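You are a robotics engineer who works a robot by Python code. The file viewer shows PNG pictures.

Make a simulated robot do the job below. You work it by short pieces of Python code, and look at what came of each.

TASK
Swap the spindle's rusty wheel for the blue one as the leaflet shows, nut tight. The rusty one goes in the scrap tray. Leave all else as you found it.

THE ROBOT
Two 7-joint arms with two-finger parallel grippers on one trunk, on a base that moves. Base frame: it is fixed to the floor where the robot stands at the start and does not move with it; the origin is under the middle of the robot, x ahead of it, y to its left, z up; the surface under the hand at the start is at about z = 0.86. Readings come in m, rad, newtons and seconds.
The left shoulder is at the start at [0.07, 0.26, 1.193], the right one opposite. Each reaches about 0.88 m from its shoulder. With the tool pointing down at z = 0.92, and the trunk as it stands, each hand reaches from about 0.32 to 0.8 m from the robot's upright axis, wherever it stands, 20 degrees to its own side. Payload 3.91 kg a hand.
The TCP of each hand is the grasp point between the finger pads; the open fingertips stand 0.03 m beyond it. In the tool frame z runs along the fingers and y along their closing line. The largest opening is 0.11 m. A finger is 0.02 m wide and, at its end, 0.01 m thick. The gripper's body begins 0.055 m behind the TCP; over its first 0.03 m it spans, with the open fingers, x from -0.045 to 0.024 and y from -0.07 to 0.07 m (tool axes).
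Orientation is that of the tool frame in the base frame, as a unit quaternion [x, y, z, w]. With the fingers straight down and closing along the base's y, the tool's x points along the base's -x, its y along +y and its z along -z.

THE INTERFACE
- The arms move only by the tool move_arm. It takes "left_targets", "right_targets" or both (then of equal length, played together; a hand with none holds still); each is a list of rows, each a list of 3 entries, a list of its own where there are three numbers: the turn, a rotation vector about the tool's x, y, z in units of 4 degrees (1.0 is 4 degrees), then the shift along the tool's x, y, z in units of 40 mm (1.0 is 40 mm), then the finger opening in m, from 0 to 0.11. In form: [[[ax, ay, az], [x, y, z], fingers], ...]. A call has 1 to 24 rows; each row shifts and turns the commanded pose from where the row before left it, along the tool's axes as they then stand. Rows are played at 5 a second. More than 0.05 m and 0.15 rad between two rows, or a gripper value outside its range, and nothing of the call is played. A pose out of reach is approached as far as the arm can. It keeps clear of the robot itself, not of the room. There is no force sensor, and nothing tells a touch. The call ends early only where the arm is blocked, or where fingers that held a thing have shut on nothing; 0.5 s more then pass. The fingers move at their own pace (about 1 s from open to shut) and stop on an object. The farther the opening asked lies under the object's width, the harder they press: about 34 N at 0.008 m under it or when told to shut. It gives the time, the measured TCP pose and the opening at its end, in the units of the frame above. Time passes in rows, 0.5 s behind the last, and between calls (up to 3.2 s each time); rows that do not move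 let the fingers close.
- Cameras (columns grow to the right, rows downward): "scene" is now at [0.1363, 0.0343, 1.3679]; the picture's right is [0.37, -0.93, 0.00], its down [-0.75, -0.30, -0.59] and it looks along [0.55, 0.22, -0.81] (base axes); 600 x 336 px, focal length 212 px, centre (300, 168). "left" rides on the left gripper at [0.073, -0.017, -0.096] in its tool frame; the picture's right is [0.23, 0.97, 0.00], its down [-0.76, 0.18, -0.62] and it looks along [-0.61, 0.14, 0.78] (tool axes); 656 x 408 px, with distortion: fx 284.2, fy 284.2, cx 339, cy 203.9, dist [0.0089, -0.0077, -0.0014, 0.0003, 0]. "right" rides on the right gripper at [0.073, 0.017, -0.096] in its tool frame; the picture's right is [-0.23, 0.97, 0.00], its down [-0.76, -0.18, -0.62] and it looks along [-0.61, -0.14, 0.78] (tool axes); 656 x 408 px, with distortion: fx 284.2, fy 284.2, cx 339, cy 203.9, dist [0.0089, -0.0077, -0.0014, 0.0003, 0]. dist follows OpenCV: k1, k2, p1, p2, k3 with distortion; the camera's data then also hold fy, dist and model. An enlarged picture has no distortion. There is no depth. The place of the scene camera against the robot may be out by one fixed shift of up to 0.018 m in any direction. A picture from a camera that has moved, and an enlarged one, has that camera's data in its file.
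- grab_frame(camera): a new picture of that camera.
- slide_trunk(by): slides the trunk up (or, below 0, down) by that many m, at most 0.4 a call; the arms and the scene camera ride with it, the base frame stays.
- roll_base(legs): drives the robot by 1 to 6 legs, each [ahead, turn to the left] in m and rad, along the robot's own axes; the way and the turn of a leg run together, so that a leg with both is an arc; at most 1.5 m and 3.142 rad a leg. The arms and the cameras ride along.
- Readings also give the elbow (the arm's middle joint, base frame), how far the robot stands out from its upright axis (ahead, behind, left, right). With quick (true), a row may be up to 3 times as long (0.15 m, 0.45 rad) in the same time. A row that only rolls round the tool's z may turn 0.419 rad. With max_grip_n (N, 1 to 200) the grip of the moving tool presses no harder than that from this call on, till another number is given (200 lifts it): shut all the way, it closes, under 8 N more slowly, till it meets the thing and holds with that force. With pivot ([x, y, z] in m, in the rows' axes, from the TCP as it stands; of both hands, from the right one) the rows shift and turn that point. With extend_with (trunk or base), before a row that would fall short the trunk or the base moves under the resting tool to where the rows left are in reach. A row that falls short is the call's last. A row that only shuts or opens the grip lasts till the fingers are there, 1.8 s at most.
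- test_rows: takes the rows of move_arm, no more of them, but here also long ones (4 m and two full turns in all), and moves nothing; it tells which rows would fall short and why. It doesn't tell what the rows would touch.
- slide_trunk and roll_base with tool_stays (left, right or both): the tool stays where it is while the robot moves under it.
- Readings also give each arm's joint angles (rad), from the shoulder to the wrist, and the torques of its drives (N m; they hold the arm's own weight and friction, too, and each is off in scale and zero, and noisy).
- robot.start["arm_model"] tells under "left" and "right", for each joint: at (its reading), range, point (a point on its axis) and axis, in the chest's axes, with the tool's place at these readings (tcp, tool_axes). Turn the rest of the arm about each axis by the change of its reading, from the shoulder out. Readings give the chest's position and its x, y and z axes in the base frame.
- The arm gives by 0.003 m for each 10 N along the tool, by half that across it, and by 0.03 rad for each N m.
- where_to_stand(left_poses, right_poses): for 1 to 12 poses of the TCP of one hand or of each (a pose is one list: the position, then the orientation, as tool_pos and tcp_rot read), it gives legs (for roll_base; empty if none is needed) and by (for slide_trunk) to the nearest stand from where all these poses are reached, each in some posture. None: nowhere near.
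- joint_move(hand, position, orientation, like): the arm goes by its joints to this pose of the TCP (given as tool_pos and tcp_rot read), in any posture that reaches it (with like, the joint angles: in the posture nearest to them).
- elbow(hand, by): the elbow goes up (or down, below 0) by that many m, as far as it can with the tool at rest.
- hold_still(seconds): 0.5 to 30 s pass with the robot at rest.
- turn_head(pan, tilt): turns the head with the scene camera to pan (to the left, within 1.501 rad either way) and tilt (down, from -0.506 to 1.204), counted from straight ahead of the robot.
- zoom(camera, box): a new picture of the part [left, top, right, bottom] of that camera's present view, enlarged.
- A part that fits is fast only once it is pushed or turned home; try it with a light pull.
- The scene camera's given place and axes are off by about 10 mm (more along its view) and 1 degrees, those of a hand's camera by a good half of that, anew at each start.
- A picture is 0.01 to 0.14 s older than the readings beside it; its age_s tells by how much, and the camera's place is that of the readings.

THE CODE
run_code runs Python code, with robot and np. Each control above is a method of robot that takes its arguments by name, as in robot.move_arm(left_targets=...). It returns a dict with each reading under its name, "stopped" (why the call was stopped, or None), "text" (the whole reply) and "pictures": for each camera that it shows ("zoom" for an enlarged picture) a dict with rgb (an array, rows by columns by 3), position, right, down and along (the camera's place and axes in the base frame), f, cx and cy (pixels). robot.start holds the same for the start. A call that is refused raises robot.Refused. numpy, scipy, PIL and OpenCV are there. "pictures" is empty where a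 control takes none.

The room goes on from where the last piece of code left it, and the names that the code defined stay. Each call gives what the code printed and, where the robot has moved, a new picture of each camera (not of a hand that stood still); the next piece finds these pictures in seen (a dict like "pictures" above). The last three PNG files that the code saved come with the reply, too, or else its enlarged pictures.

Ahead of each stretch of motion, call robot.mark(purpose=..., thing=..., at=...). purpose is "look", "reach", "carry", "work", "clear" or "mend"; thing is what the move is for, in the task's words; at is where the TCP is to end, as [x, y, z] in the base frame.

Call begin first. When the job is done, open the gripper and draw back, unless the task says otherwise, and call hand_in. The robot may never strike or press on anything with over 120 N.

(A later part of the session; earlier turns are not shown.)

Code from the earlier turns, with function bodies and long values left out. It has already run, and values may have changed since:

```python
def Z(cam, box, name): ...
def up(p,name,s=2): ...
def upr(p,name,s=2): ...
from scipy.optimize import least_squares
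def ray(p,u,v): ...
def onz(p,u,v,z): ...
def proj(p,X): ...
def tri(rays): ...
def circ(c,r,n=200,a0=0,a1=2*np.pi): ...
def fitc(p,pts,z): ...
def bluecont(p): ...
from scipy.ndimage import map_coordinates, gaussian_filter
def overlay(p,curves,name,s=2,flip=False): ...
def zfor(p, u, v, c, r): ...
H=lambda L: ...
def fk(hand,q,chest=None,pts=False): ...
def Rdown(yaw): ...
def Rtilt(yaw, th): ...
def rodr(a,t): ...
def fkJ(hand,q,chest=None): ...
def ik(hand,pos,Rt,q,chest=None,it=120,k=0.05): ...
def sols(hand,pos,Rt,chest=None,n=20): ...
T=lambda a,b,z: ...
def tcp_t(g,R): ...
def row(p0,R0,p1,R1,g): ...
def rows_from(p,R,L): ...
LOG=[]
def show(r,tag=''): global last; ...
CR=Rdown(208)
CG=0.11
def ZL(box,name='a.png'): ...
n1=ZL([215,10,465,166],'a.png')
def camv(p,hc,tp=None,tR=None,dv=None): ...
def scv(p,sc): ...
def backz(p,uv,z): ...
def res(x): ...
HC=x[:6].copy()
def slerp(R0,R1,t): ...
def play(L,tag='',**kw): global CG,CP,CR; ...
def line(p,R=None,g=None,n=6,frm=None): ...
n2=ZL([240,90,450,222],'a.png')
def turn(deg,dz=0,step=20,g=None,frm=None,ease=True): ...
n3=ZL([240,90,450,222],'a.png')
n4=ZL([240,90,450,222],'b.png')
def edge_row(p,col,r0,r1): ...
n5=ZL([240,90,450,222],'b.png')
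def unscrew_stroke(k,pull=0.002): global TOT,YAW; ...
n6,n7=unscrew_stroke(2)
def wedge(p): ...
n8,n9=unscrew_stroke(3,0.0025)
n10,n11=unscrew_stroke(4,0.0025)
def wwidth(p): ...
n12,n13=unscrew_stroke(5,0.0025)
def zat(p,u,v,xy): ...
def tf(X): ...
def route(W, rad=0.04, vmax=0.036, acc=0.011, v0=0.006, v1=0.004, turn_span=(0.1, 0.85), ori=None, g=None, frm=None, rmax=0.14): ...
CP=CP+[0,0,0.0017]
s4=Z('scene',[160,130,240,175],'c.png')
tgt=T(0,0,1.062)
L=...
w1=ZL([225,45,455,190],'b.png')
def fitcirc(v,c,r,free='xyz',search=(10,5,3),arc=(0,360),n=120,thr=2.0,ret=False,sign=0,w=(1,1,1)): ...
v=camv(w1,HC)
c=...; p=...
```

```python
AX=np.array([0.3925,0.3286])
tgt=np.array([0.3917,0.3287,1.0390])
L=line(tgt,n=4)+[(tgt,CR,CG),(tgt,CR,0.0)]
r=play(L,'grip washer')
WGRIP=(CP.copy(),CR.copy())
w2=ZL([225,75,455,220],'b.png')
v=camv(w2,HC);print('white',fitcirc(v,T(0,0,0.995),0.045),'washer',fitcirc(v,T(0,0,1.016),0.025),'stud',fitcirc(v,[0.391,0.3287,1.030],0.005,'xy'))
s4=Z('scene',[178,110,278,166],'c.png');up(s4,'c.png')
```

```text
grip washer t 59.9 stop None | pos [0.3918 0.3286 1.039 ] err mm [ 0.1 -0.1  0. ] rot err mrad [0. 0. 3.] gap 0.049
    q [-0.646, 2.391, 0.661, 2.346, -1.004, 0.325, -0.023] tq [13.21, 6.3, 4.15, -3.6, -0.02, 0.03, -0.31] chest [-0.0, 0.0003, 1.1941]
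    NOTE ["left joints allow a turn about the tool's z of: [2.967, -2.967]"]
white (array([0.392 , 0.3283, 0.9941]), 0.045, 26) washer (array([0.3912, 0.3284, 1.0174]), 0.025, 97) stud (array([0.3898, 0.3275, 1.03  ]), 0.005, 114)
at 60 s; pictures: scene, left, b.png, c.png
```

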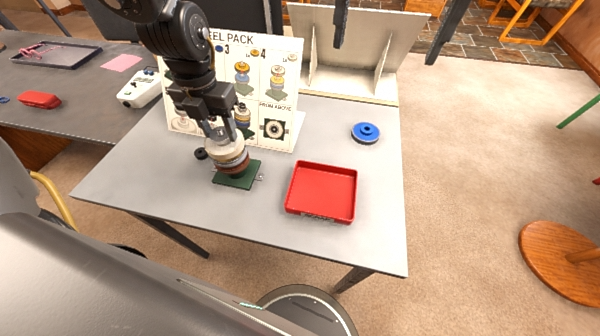

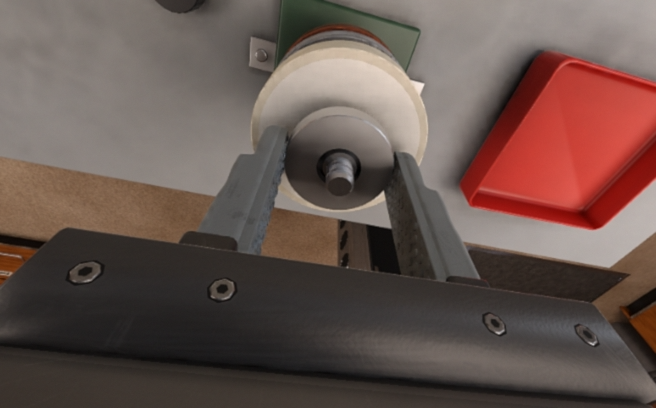

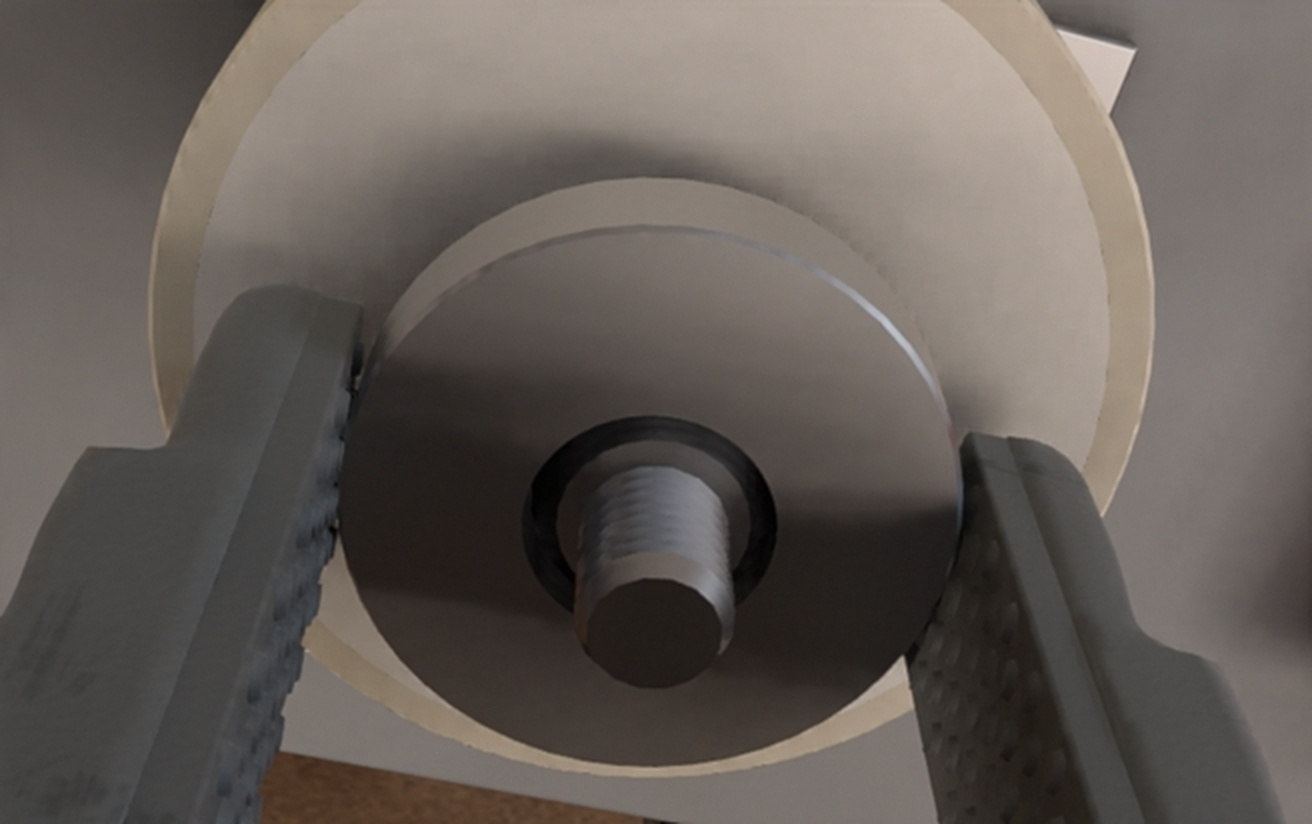

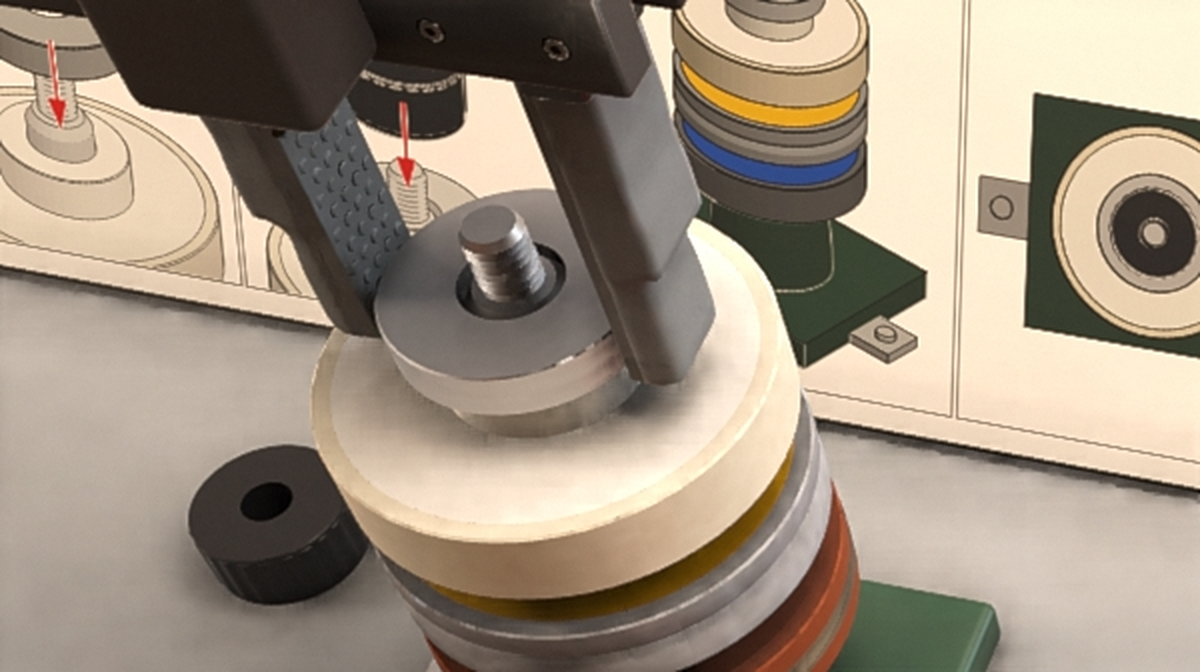

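```python
WASH=T(0.04,0.215,0.8915)
L=route([np.r_[CP[:2],1.10],T(0.04,0.215,1.07),WASH],rad=[[0.025,0.04],[0.09,0.09]],ori=lambda t:Rdown(369-84*t),turn_span=(0.08,0.8),v0=0.003,acc=0.009,v1=0.002)
print(len(L));print(np.array([np.r_[tf(l[0]),l[0][2]] for l in L]).T)
robot.mark(purpose='carry',thing='washer',at=WASH.tolist())
r=play(L,'washer down');YAW=285
w3=ZL([225,75,455,220],'b.png')
s4=Z('scene',[150,125,230,170],'c.png');up(s4,'c.png')
```

```text
19
[[-0.001  -0.001  -0.      0.005   0.011   0.015   0.02    0.024   0.028
   0.032   0.036   0.038   0.04    0.04    0.04    0.04    0.04    0.04
   0.04  ]
 [ 0.      0.      0.003   0.032   0.06    0.085   0.108   0.13    0.151
   0.172   0.191   0.206   0.214   0.215   0.215   0.215   0.215   0.215
   0.215 ]
 [ 1.0463  1.0624  1.0866  1.0953  1.0916  1.0882  1.085   1.0818  1.0768
   1.0676  1.0523  1.0293  0.9975  0.9668  0.9413  0.921   0.9059  0.8961
   0.8915]]
washer down t 64.3 stop None | pos [0.3966 0.5473 0.8905] err mm [-0.6  0.1 -1. ] rot err mrad [ 0.  0. -1.] gap 0.049
    q [-0.766, 2.028, 0.208, 1.883, -0.897, 0.133, -2.292] tq [12.26, 11.18, 4.94, -1.81, 0.12, -0.08, -0.29] chest [0.0001, 0.0006, 1.1938]
    NOTE ["left joints allow a turn about the tool's z of: [0.698, -5.236]"]
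at 64 s; pictures: scene, left, b.png, c.png
```

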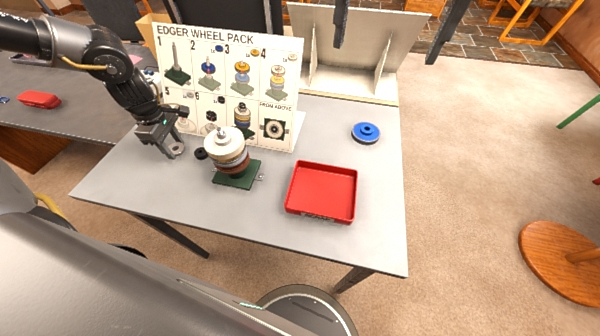

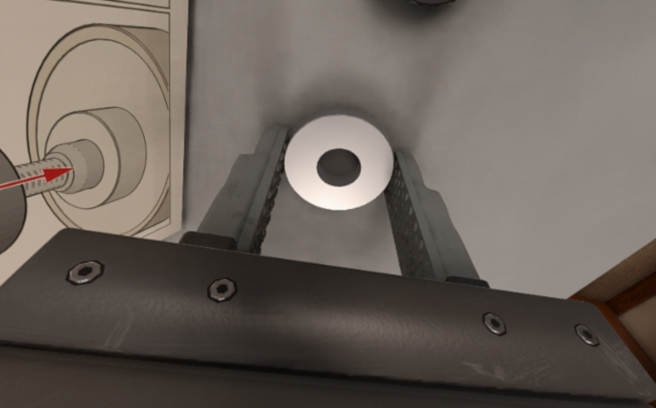

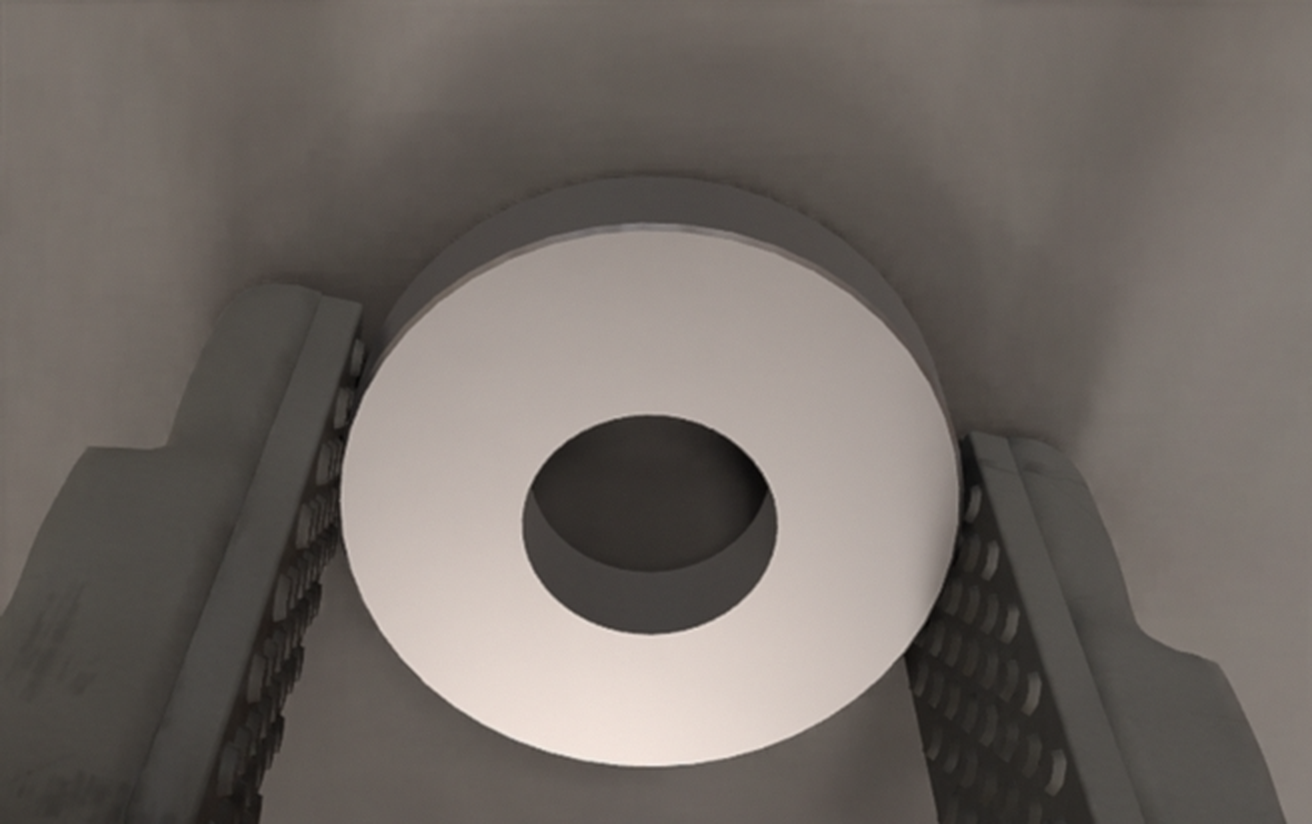

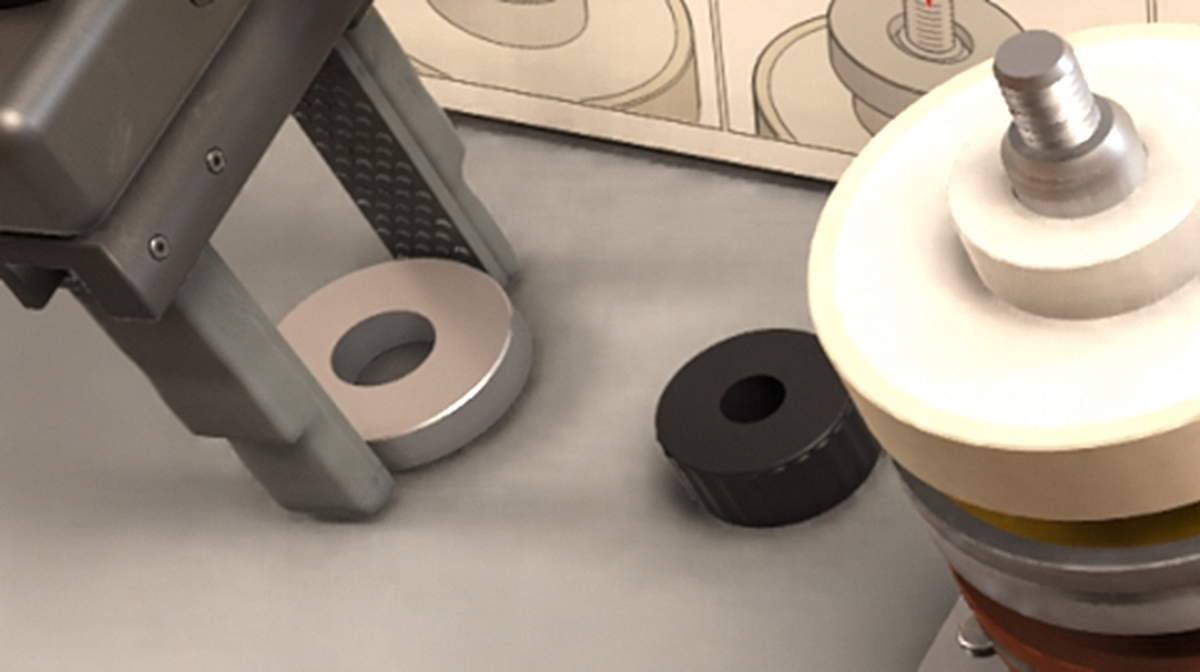

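```python
def wtcp(W,R): return np.array(W)+[0,0,0.0028]-R@np.array([-0.0095,0,0.03])
RW=Rtilt(285,35)
robot.mark(purpose='clear',thing='washer',at=CP.tolist())
r=play([(CP,CR,0.066)],'washer released')
WASHPOSE=(CP.copy(),CR.copy(),LOG[-1]['pm'].copy())
w4=ZL([225,75,455,220],'a.png')
tgt=wtcp(T(0,0,0.977),RW);R0=CR.copy()
L=route([np.r_[CP[:2],1.03],tgt-0.085*RW[:,2],tgt-0.015*RW[:,2]],rad=[[0.09,0.08],[0.05,0.035]],ori=lambda t:slerp(R0,RW,t),turn_span=(0.12,0.75),g=lambda t:0.066 if t<0.2 else 0.11)
print(len(L));print(np.array([np.r_[tf(l[0]+0.03*l[1][:,2]),(l[0]+0.03*l[1][:,2])[2]] for l in L]).T)
robot.mark(purpose='reach',thing='white wheel',at=tgt.tolist())
r=play(L,'at white')
BOX=[190,70,490,258]
h1=ZL(BOX,'b.png')
v=camv(h1,HC);print('white',fitcirc(v,T(0,0,0.995),0.045))
s4=Z('scene',[140,70,290,190],'c.png');up(s4,'c.png')
```

```text
washer released t 64.8 stop None | pos [0.3968 0.5474 0.8903] err mm [-0.4  0.2 -1.2] rot err mrad [ 0.  0. -1.] gap 0.0661
    q [-0.768, 2.028, 0.208, 1.881, -0.895, 0.134, -2.293] tq [12.35, 10.93, 4.74, -2.0, 0.07, -0.12, -0.32] chest [-0.0, 0.0004, 1.1938]
    NOTE ["left joints allow a turn about the tool's z of: [0.698, -5.236]"]
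13
[[ 0.04    0.04    0.04    0.038   0.033   0.026   0.017   0.007  -0.
  -0.002  -0.001  -0.     -0.    ]
 [ 0.215   0.215   0.213   0.202   0.181   0.151   0.115   0.08    0.047
   0.025   0.013   0.005   0.001 ]
 [ 0.8729  0.8952  0.9279  0.963   0.9942  1.0169  1.0305  1.042   1.0441
   1.0311  1.0147  1.0035  0.9975]]
at white t 67.8 stop None | pos [0.3883 0.3452 1.0226] err mm [ 0.5 -0.8  0.5] rot err mrad [ 4. -2.  8.] gap 0.1097
    q [-0.393, 1.88, 0.312, 2.292, -0.723, 0.379, -1.866] tq [9.36, 12.21, 5.57, -1.75, 1.0, 0.12, -0.35] chest [0.0001, 0.0004, 1.1937]
    NOTE ["left joints allow a turn about the tool's z of: [1.047, -4.887]"]
white (array([0.3932, 0.3291, 0.9951]), 0.045, 82)
at 68 s; pictures: scene, left, a.png, b.png, c.png
```

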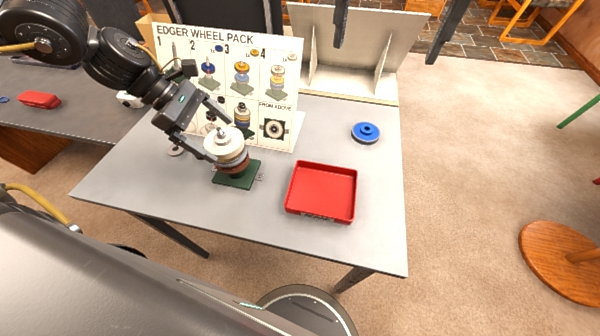

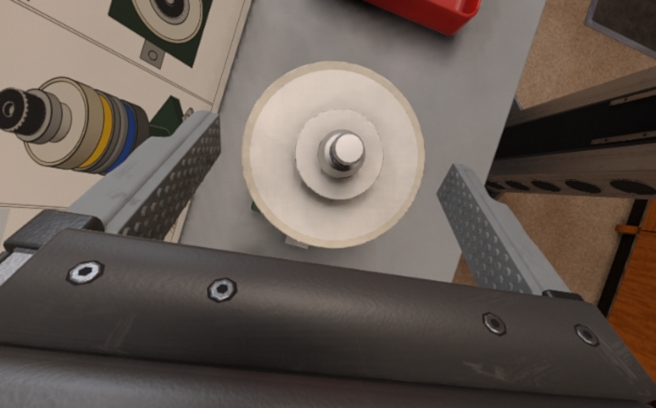

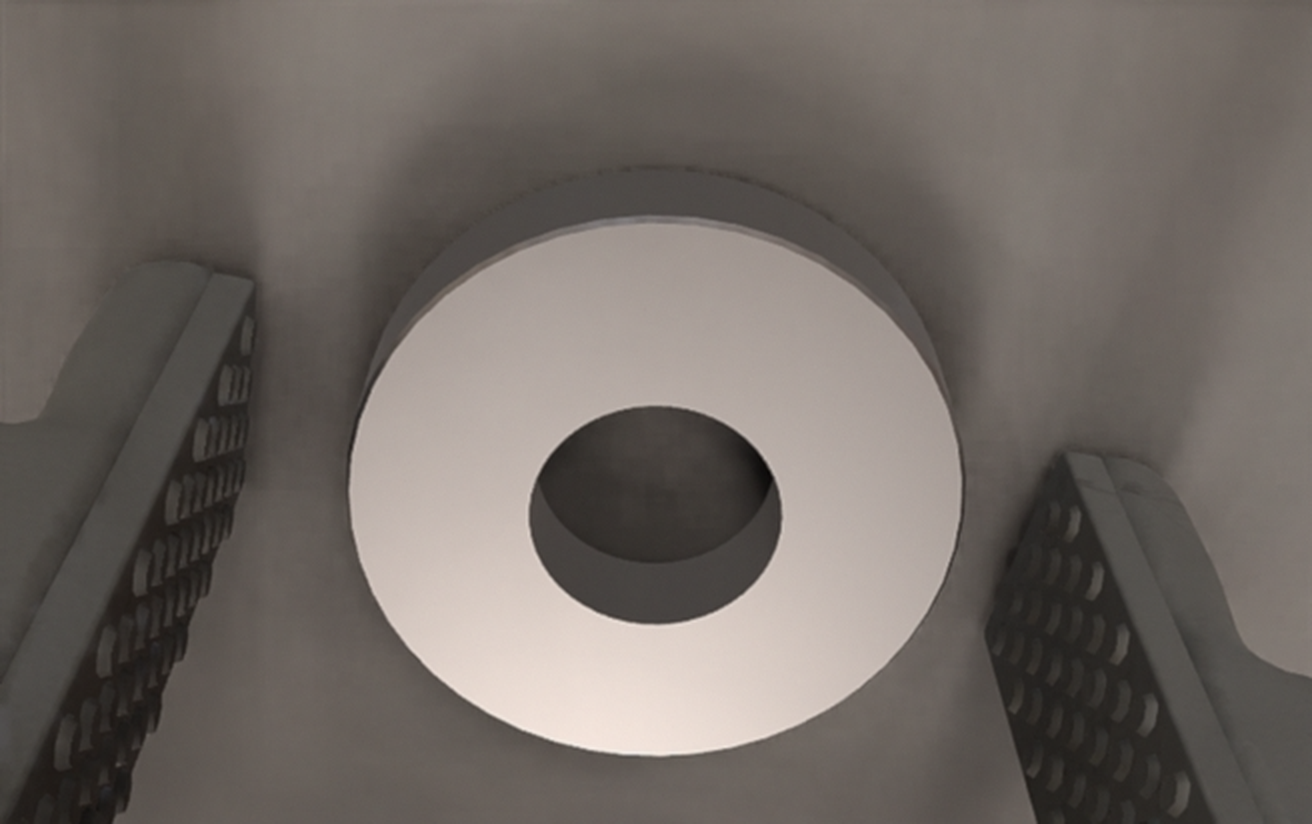

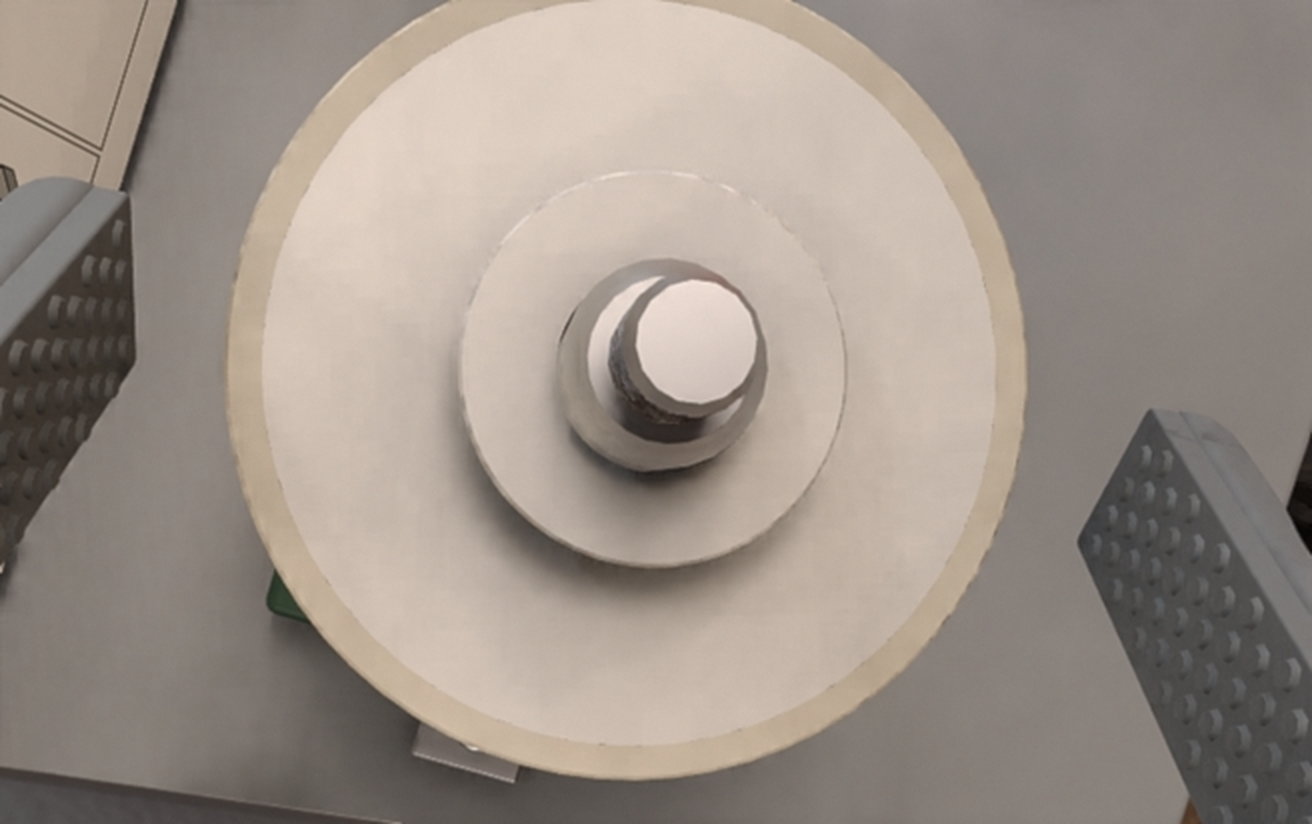

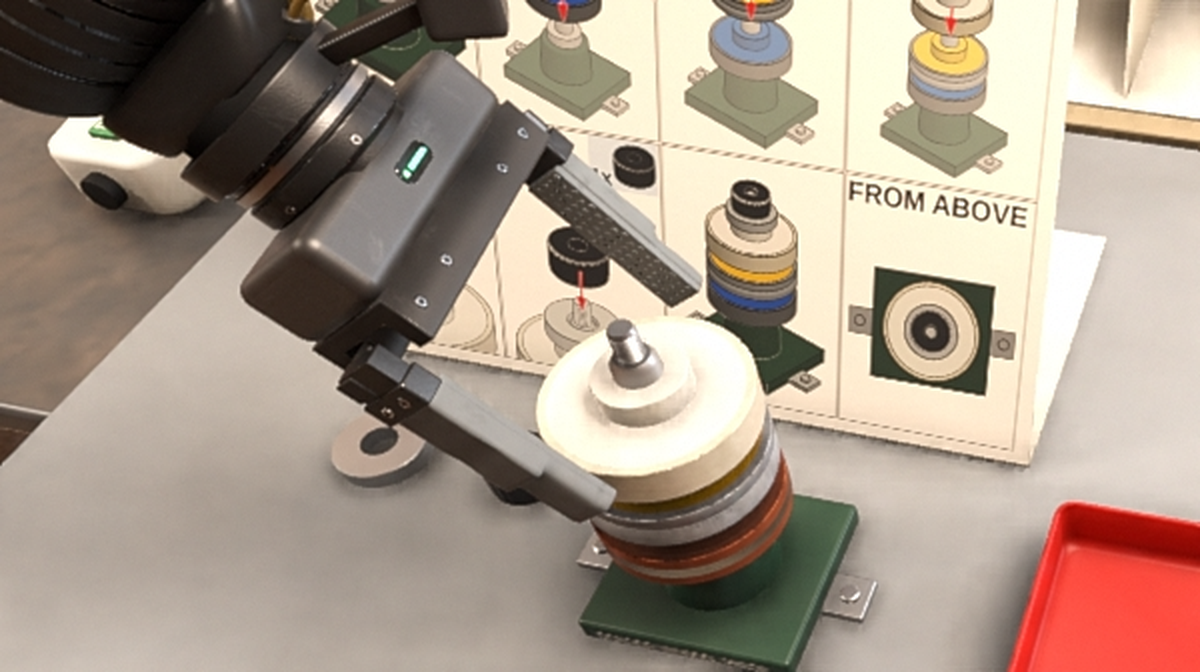

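```python
AXW=np.array([0.3930,0.3290])
tgt=wtcp(np.r_[AXW,0.977],RW)
L=line(tgt,n=3)+[(tgt,CR,CG),(tgt,CR,0.0)]
r=play(L,'grip white')
BOX=[170,55,510,268]
def inhand(p,r=0.0412,z=0.018,search=(14,6,3)):
    W0=p['tp']-[0,0,0.0028]+p['tR']@np.array([-0.0095,0,0.03])
    c,_,n=fitcirc(camv(p,HC),W0+[0,0,z],r,search=search);print('  wheel bottom centre',c-[0,0,z],'off nominal mm',((c-[0,0,z]-W0)*1000).round(2),n);return c-[0,0,z]
h2=ZL(BOX,'b.png');inhand(h2,search=(8,5,3))
print('stud',fitcirc(camv(h2,HC),np.r_[AXW,1.031],0.005,'xy'))
s4=Z('scene',[178,110,278,176],'c.png');up(s4,'c.png')
```

```text
grip white t 70.3 stop None | pos [0.3897 0.3374 1.0089] err mm [-0.9 -0.7 -0.9] rot err mrad [ 4. -0.  5.] gap 0.0888
    q [-0.476, 1.909, 0.326, 2.292, -0.66, 0.337, -1.868] tq [10.03, 12.55, 6.56, -2.53, 1.41, 0.04, -0.32] chest [-0.0, 0.0008, 1.1937]
    NOTE ["left joints allow a turn about the tool's z of: [1.047, -4.712]"]
  wheel bottom centre [0.3928 0.3289 0.9778] off nominal mm [-0.24 -0.12  0.78] 114
stud (array([0.3922, 0.3286, 1.031 ]), 0.005, 119)
at 70 s; pictures: scene, left, b.png, c.png
```

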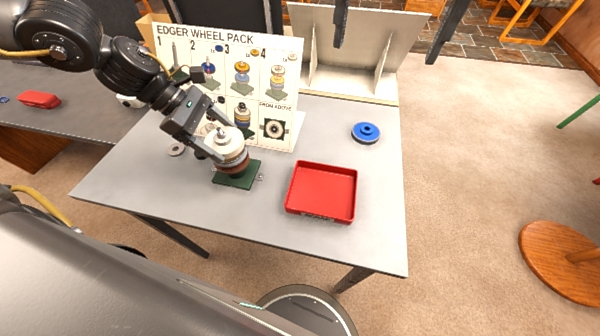

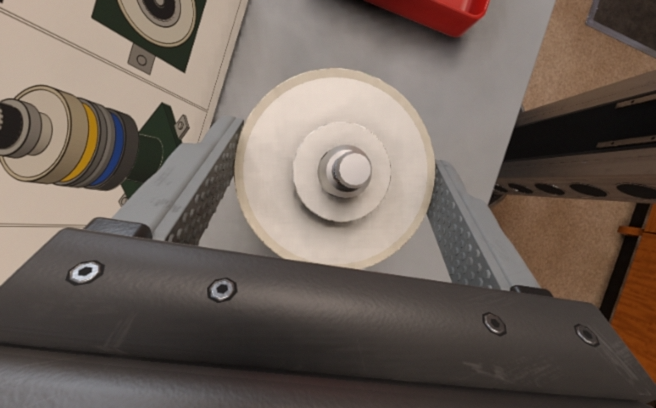

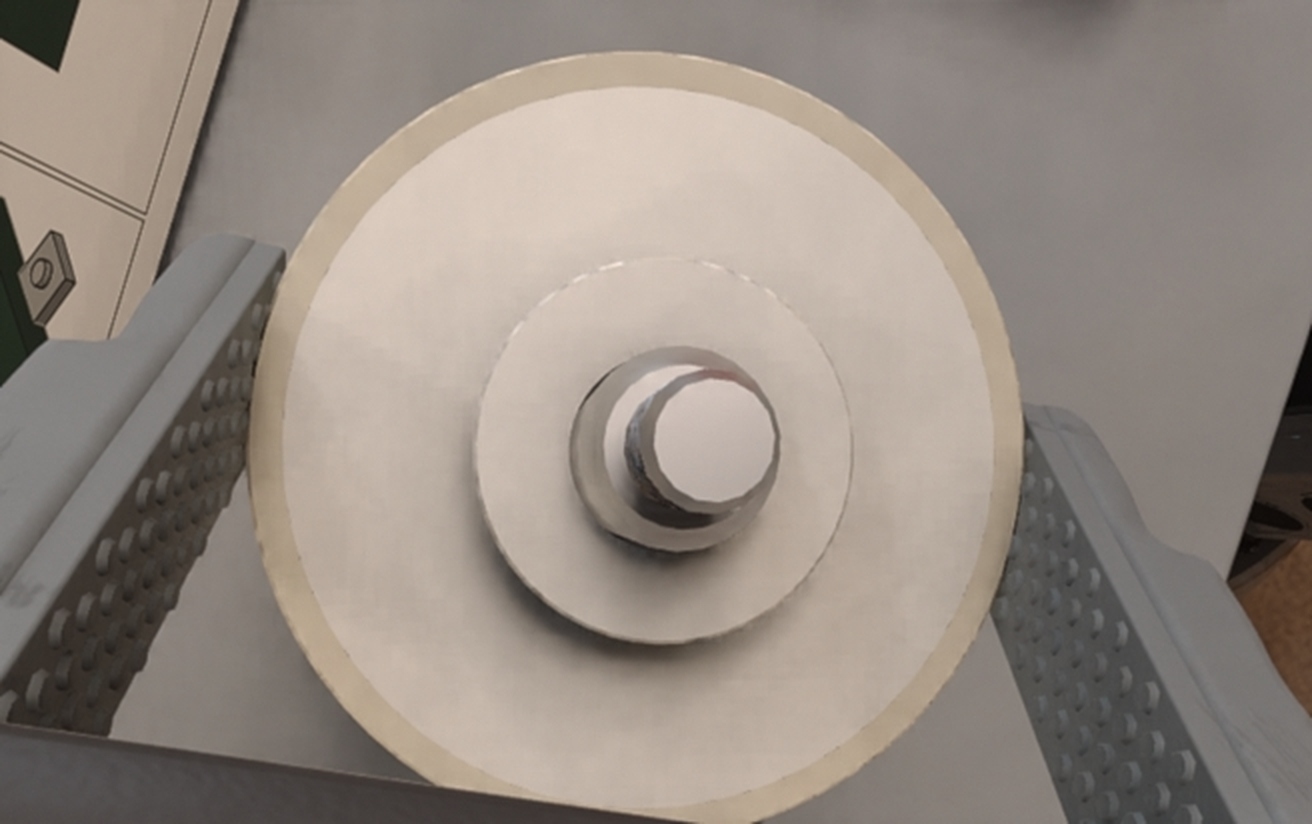

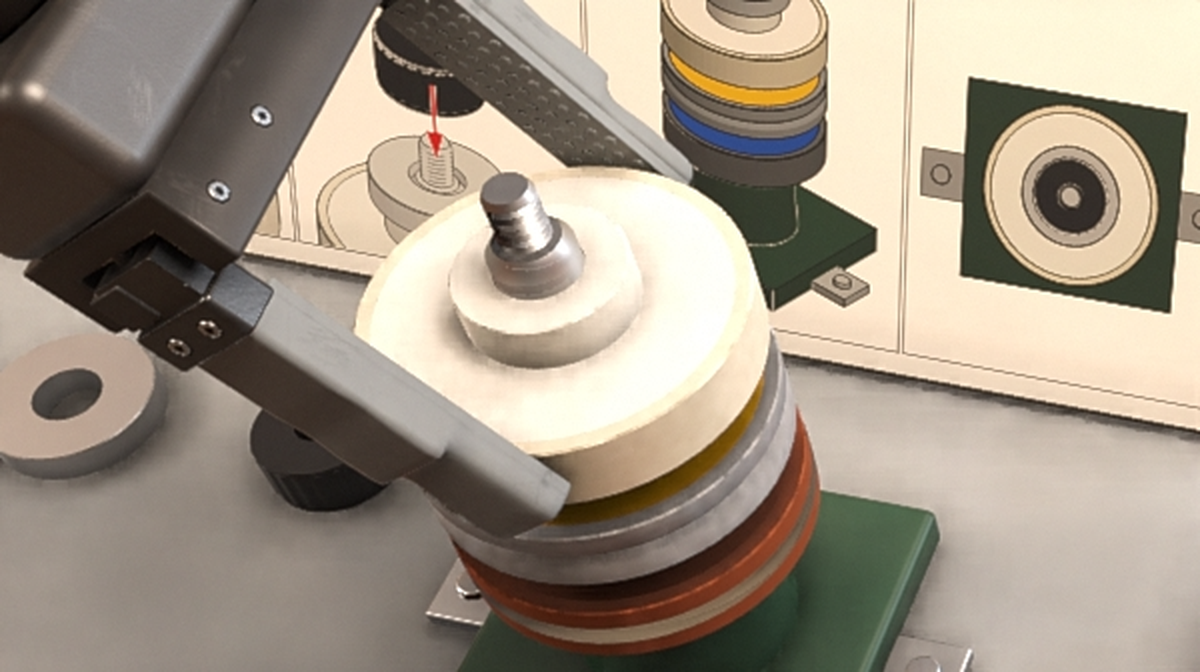

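```python
WHITE=T(-0.07,0.25,0.859);YELL=T(-0.07,0.14,0.859)
robot.mark(purpose='carry',thing='white wheel',at=wtcp(WHITE,RW).tolist())
L=route([wtcp(np.r_[AXW,1.040],RW)],vmax=0.012,acc=0.004,v0=0.002,v1=0.004);print(len(L))
r=play(L,'white off')
h3=ZL(BOX,'b.png');inhand(h3,search=(8,5,3))
HB=[295,143,395,205]
h4=ZL(HB,'a.png')
print('stud',fitcirc(camv(h4,HC),np.r_[AXW,1.031],0.005,'xy',search=(16,6,3)))
s4=Z('scene',[160,90,280,176],'c.png');up(s4,'c.png')
```

```text
8
white off t 73.2 stop None | pos [0.3908 0.3369 1.071 ] err mm [ 0.2 -1.2 -1.8] rot err mrad [2. 1. 5.] gap 0.0888
    q [-0.281, 1.93, 0.354, 2.293, -0.749, 0.489, -1.763] tq [9.81, 13.1, 6.61, -3.85, 1.51, 0.16, -0.35] chest [0.0001, 0.0009, 1.1937]
    NOTE ["left joints allow a turn about the tool's z of: [1.222, -4.712]"]
  wheel bottom centre [0.3928 0.3289 1.0408] off nominal mm [-0.25 -0.12  0.79] 112
stud (array([0.3936, 0.3287, 1.031 ]), 0.005, 113)
at 73 s; pictures: scene, left, b.png, a.png, c.png
```

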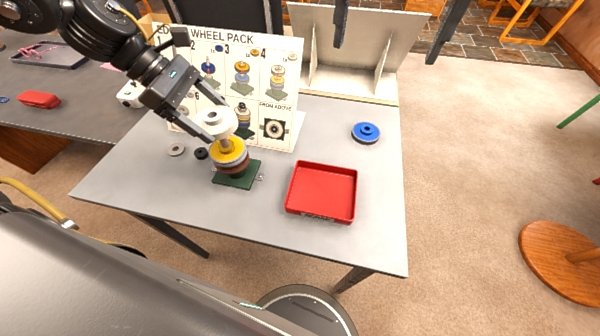

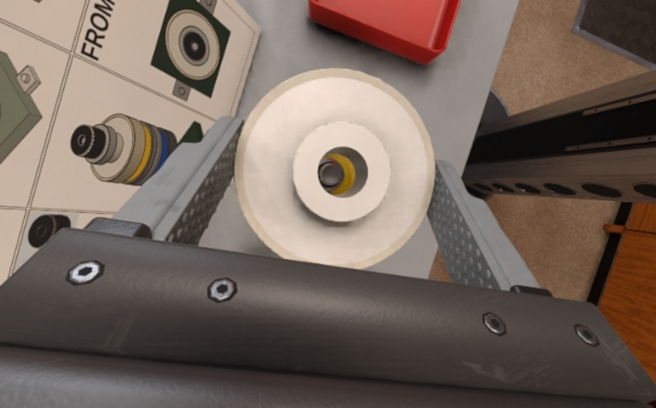

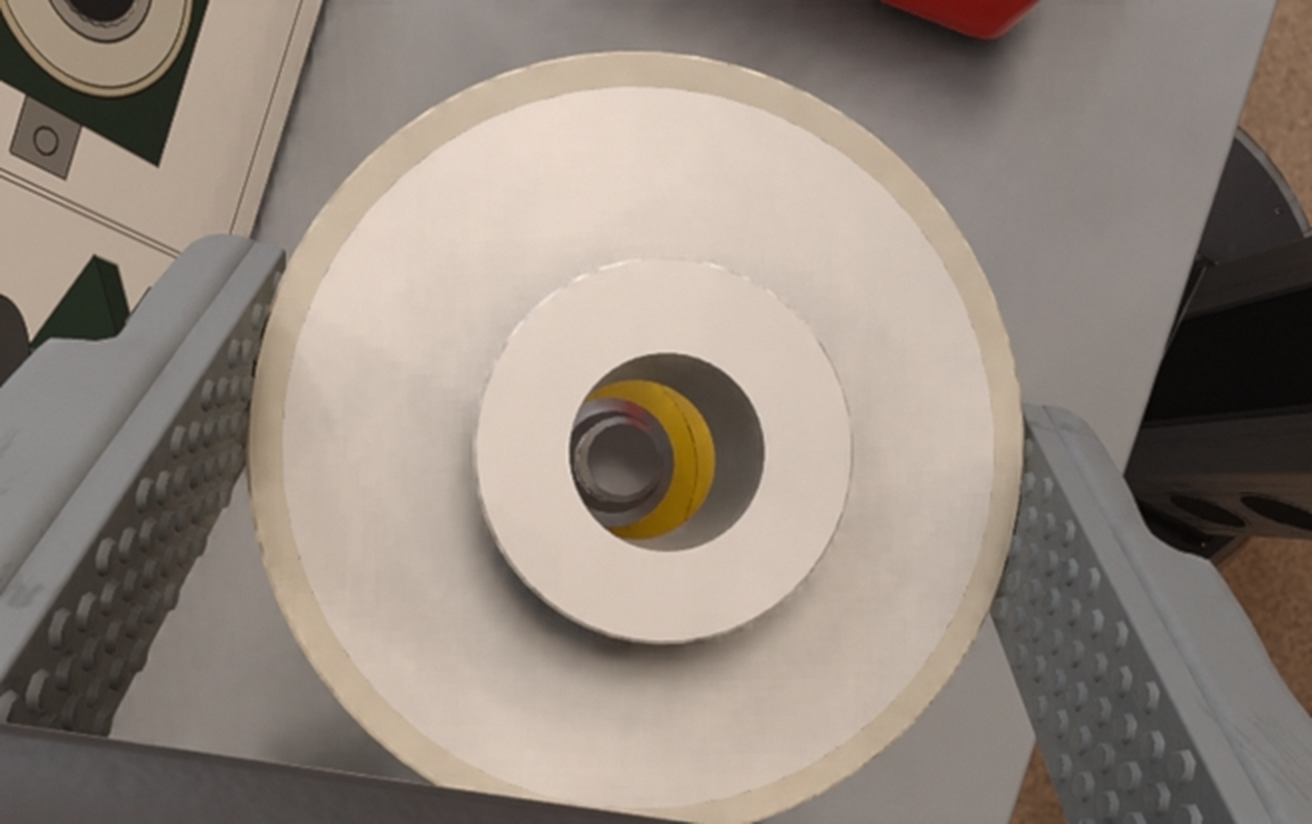

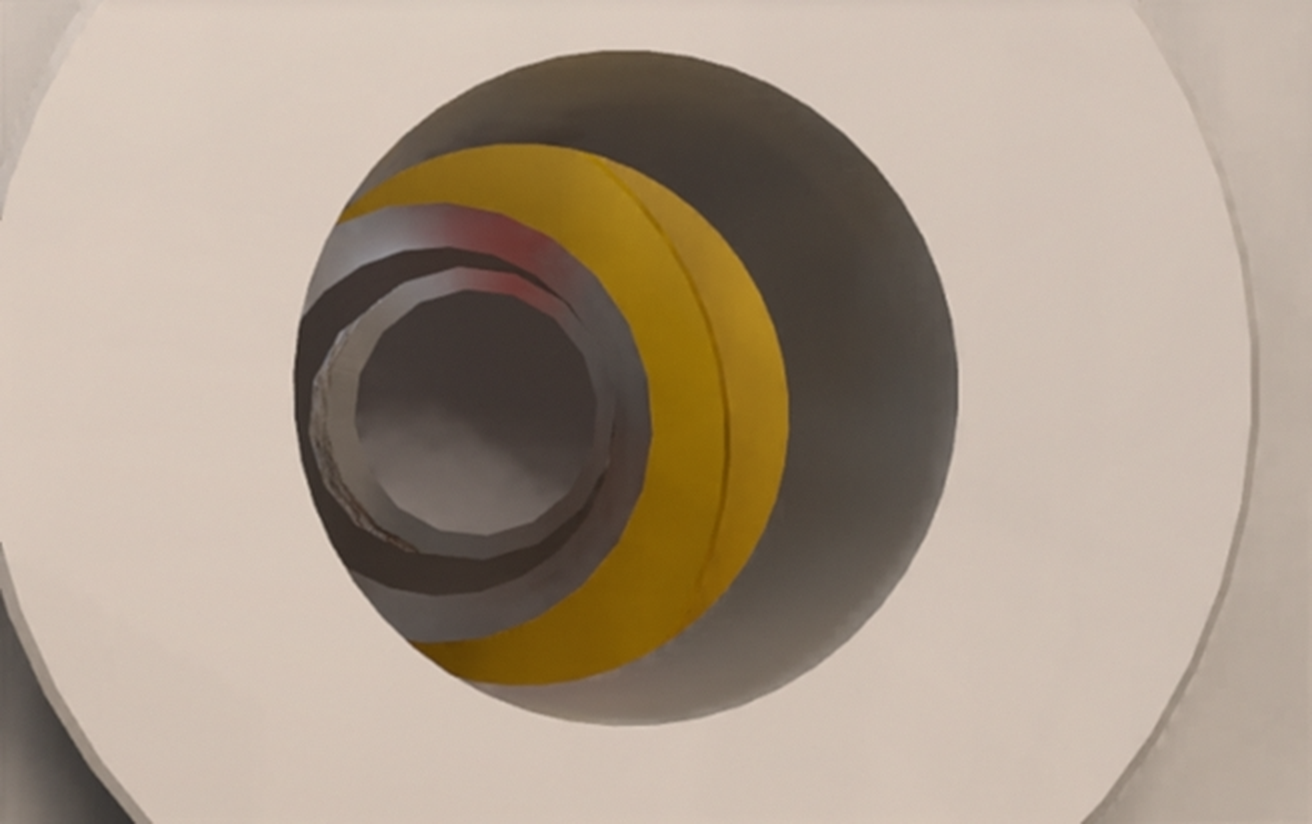

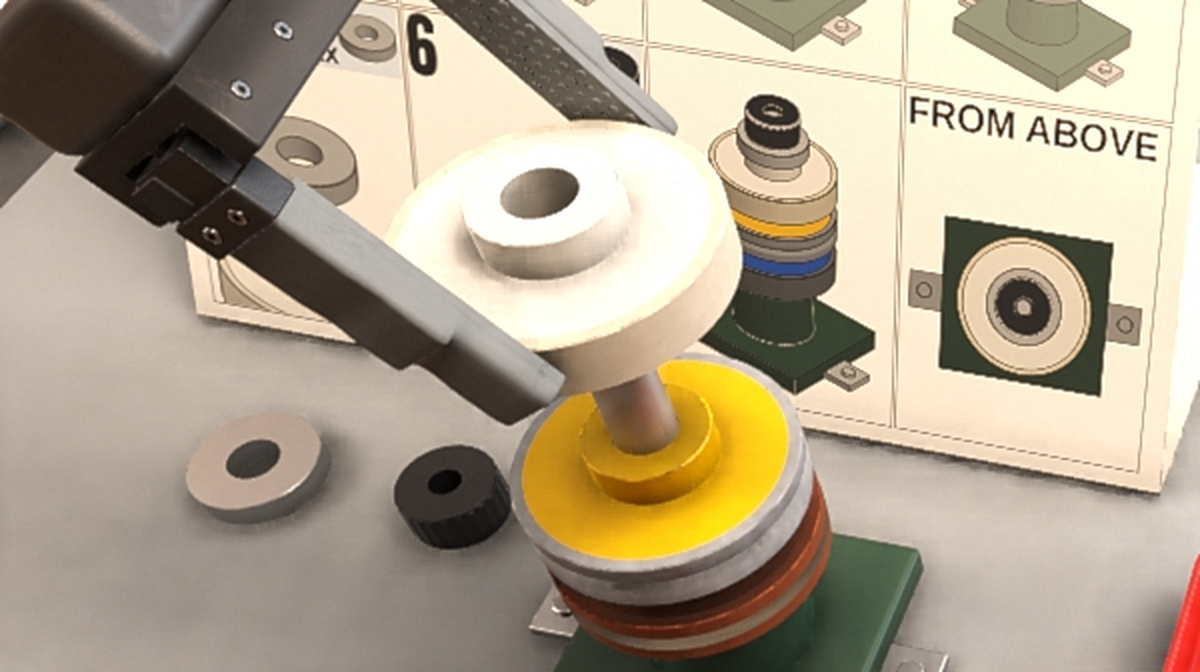

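```python
def check(L):
    t=robot.test_rows(left_targets=rows_from(CP,CR,L))['text'];assert 'every row is in reach' in t,t
def WT(a,b,z,R=None): return wtcp(T(a,b,z),RW if R is None else R)
L=route([WT(0,0,1.06),WT(-0.07,0.25,1.03),WT(-0.07,0.25,0.8588)],rad=[[0.02,0.04],[0.11,0.12]],v1=0.002);print(len(L));check(L)
r=play(L,'white down')
h5=ZL(BOX,'b.png');inhand(h5,search=(8,5,3))
s4=Z('scene',[90,130,210,205],'c.png');up(s4,'c.png')
```

```text
15
white down t 77.6 stop None | pos [0.2794 0.5705 0.8906] err mm [-1.2 -2.6 -1. ] rot err mrad [ 4. -0.  5.] gap 0.0887
    q [-0.033, 1.941, -0.93, 1.81, -0.257, 0.716, -2.587] tq [5.33, 19.01, 4.29, -2.69, 0.72, 0.55, -0.31] chest [-0.0001, 0.0005, 1.1935]
    NOTE ["left joints allow a turn about the tool's z of: [0.524, -5.76]"]
  wheel bottom centre [0.2828 0.5639 0.8596] off nominal mm [-0.25 -0.11  0.76] 112
at 78 s; pictures: scene, left, b.png, c.png
```

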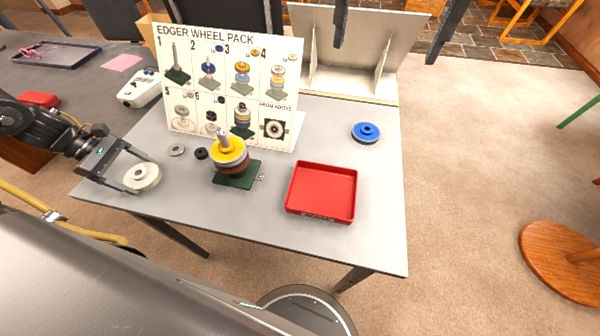

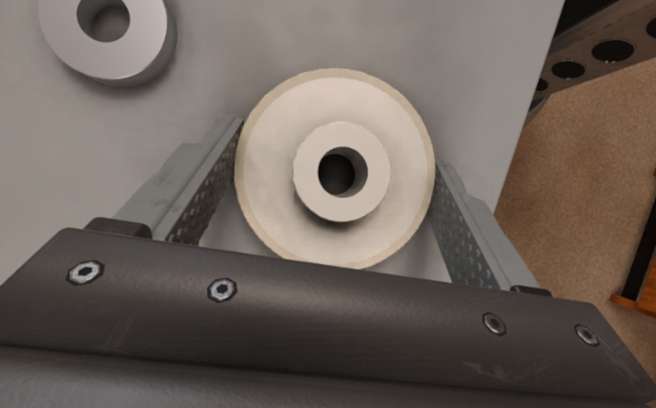

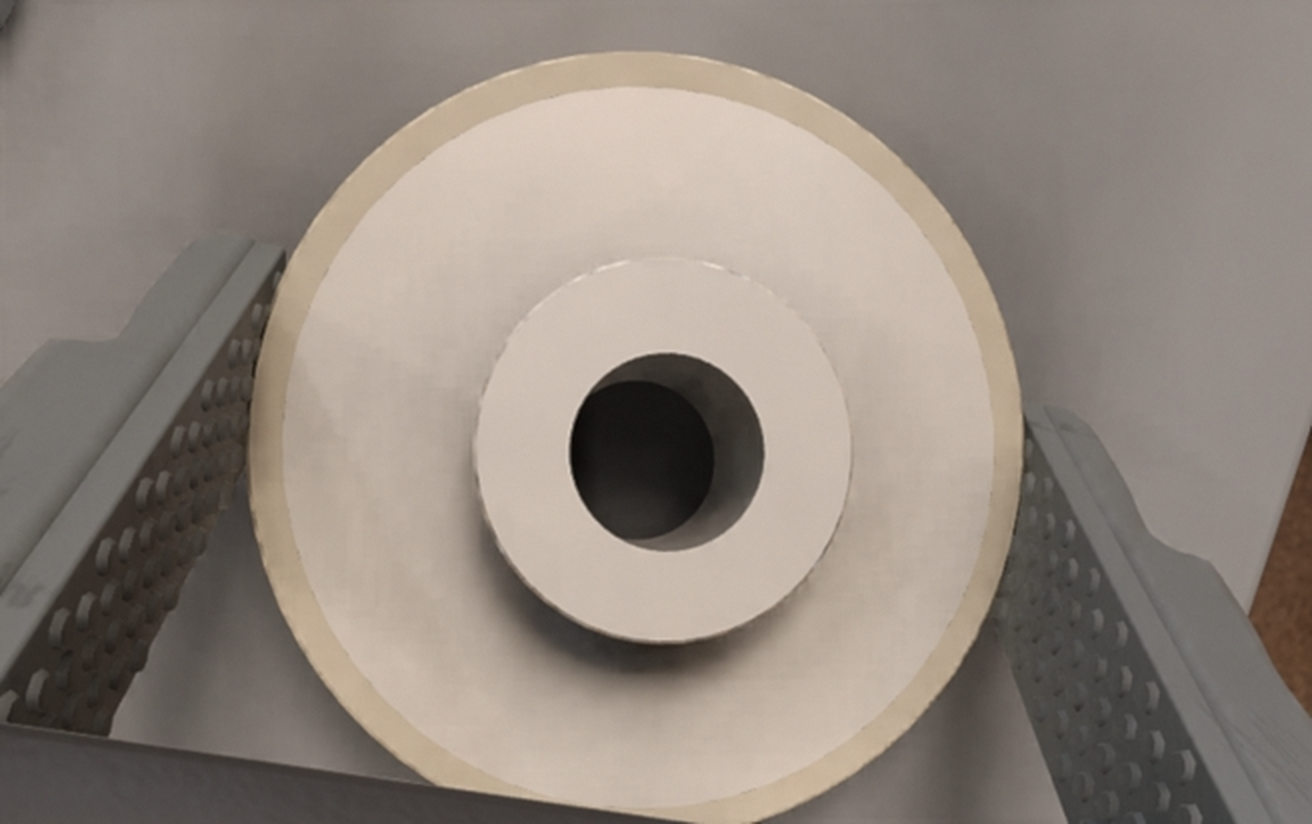

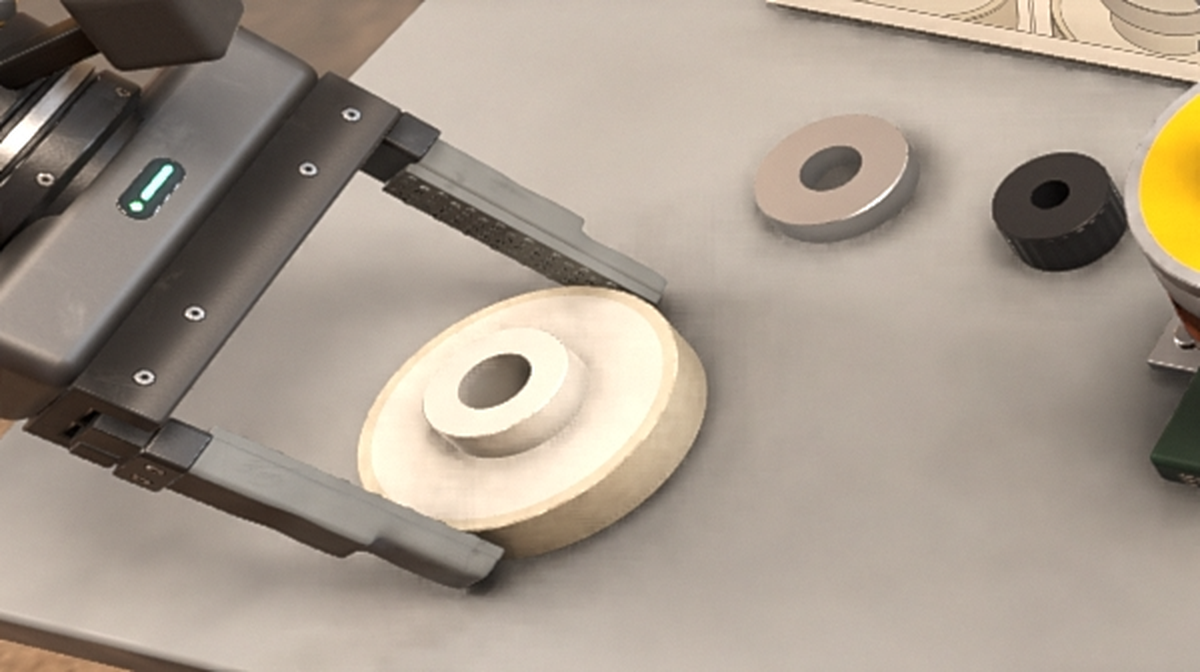

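```python
hd=np.array([np.cos(np.radians(285)),np.sin(np.radians(285)),0]);UP=np.array([0,0,1.])
p=CP-0.0005*UP
robot.mark(purpose='clear',thing='white wheel',at=p.tolist())
r=play([(p,CR,0.0),(p,CR,0.11)],'white released')
h6=ZL(BOX,'a.png');WHITEc=inhand(h6,search=(10,5,3))
tgt=wtcp(np.r_[AXW,0.9475],RW)
L=route([CP+0.09*UP,tgt-0.10*hd+0.025*UP,tgt],rad=[[0.06,0.06],[0.06,0.04]]);print(len(L));check(L)
robot.mark(purpose='reach',thing='yellow wheel',at=tgt.tolist())
r=play(L,'at yellow')
y1=ZL(BOX,'b.png');c=inhand(y1,search=(10,5,3))
s4=Z('scene',[160,90,280,176],'c.png');up(s4,'c.png')
```

```text
white released t 78.3 stop None | pos [0.2789 0.5716 0.8899] err mm [-1.7 -1.5 -1.2] rot err mrad [ 4. -0.  5.] gap 0.1098
    q [-0.035, 1.941, -0.929, 1.805, -0.258, 0.719, -2.588] tq [5.31, 18.75, 3.19, -1.76, 0.52, 0.44, -0.29] chest [0.0, 0.0002, 1.1935]
    NOTE ["left joints allow a turn about the tool's z of: [0.524, -5.76]"]
  wheel bottom centre [0.2825 0.5635 0.8576] off nominal mm [-0.53 -0.53 -0.69] 118
13
at yellow t 81.5 stop None | pos [0.3904 0.3368 0.982 ] err mm [-0.2 -1.3  1.7] rot err mrad [ 4. -0.  5.] gap 0.1098
    q [-0.504, 2.128, 0.01, 2.281, -0.274, 0.276, -1.906] tq [10.98, 10.59, 4.55, -1.43, 1.13, 0.18, -0.35] chest [0.0, 0.0003, 1.1936]
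    NOTE ["left joints allow a turn about the tool's z of: [1.047, -4.887]"]
  wheel bottom centre [0.3921 0.33   0.9464] off nominal mm [-0.94  0.99 -1.08] 115
at 82 s; pictures: scene, left, a.png, b.png, c.png
```

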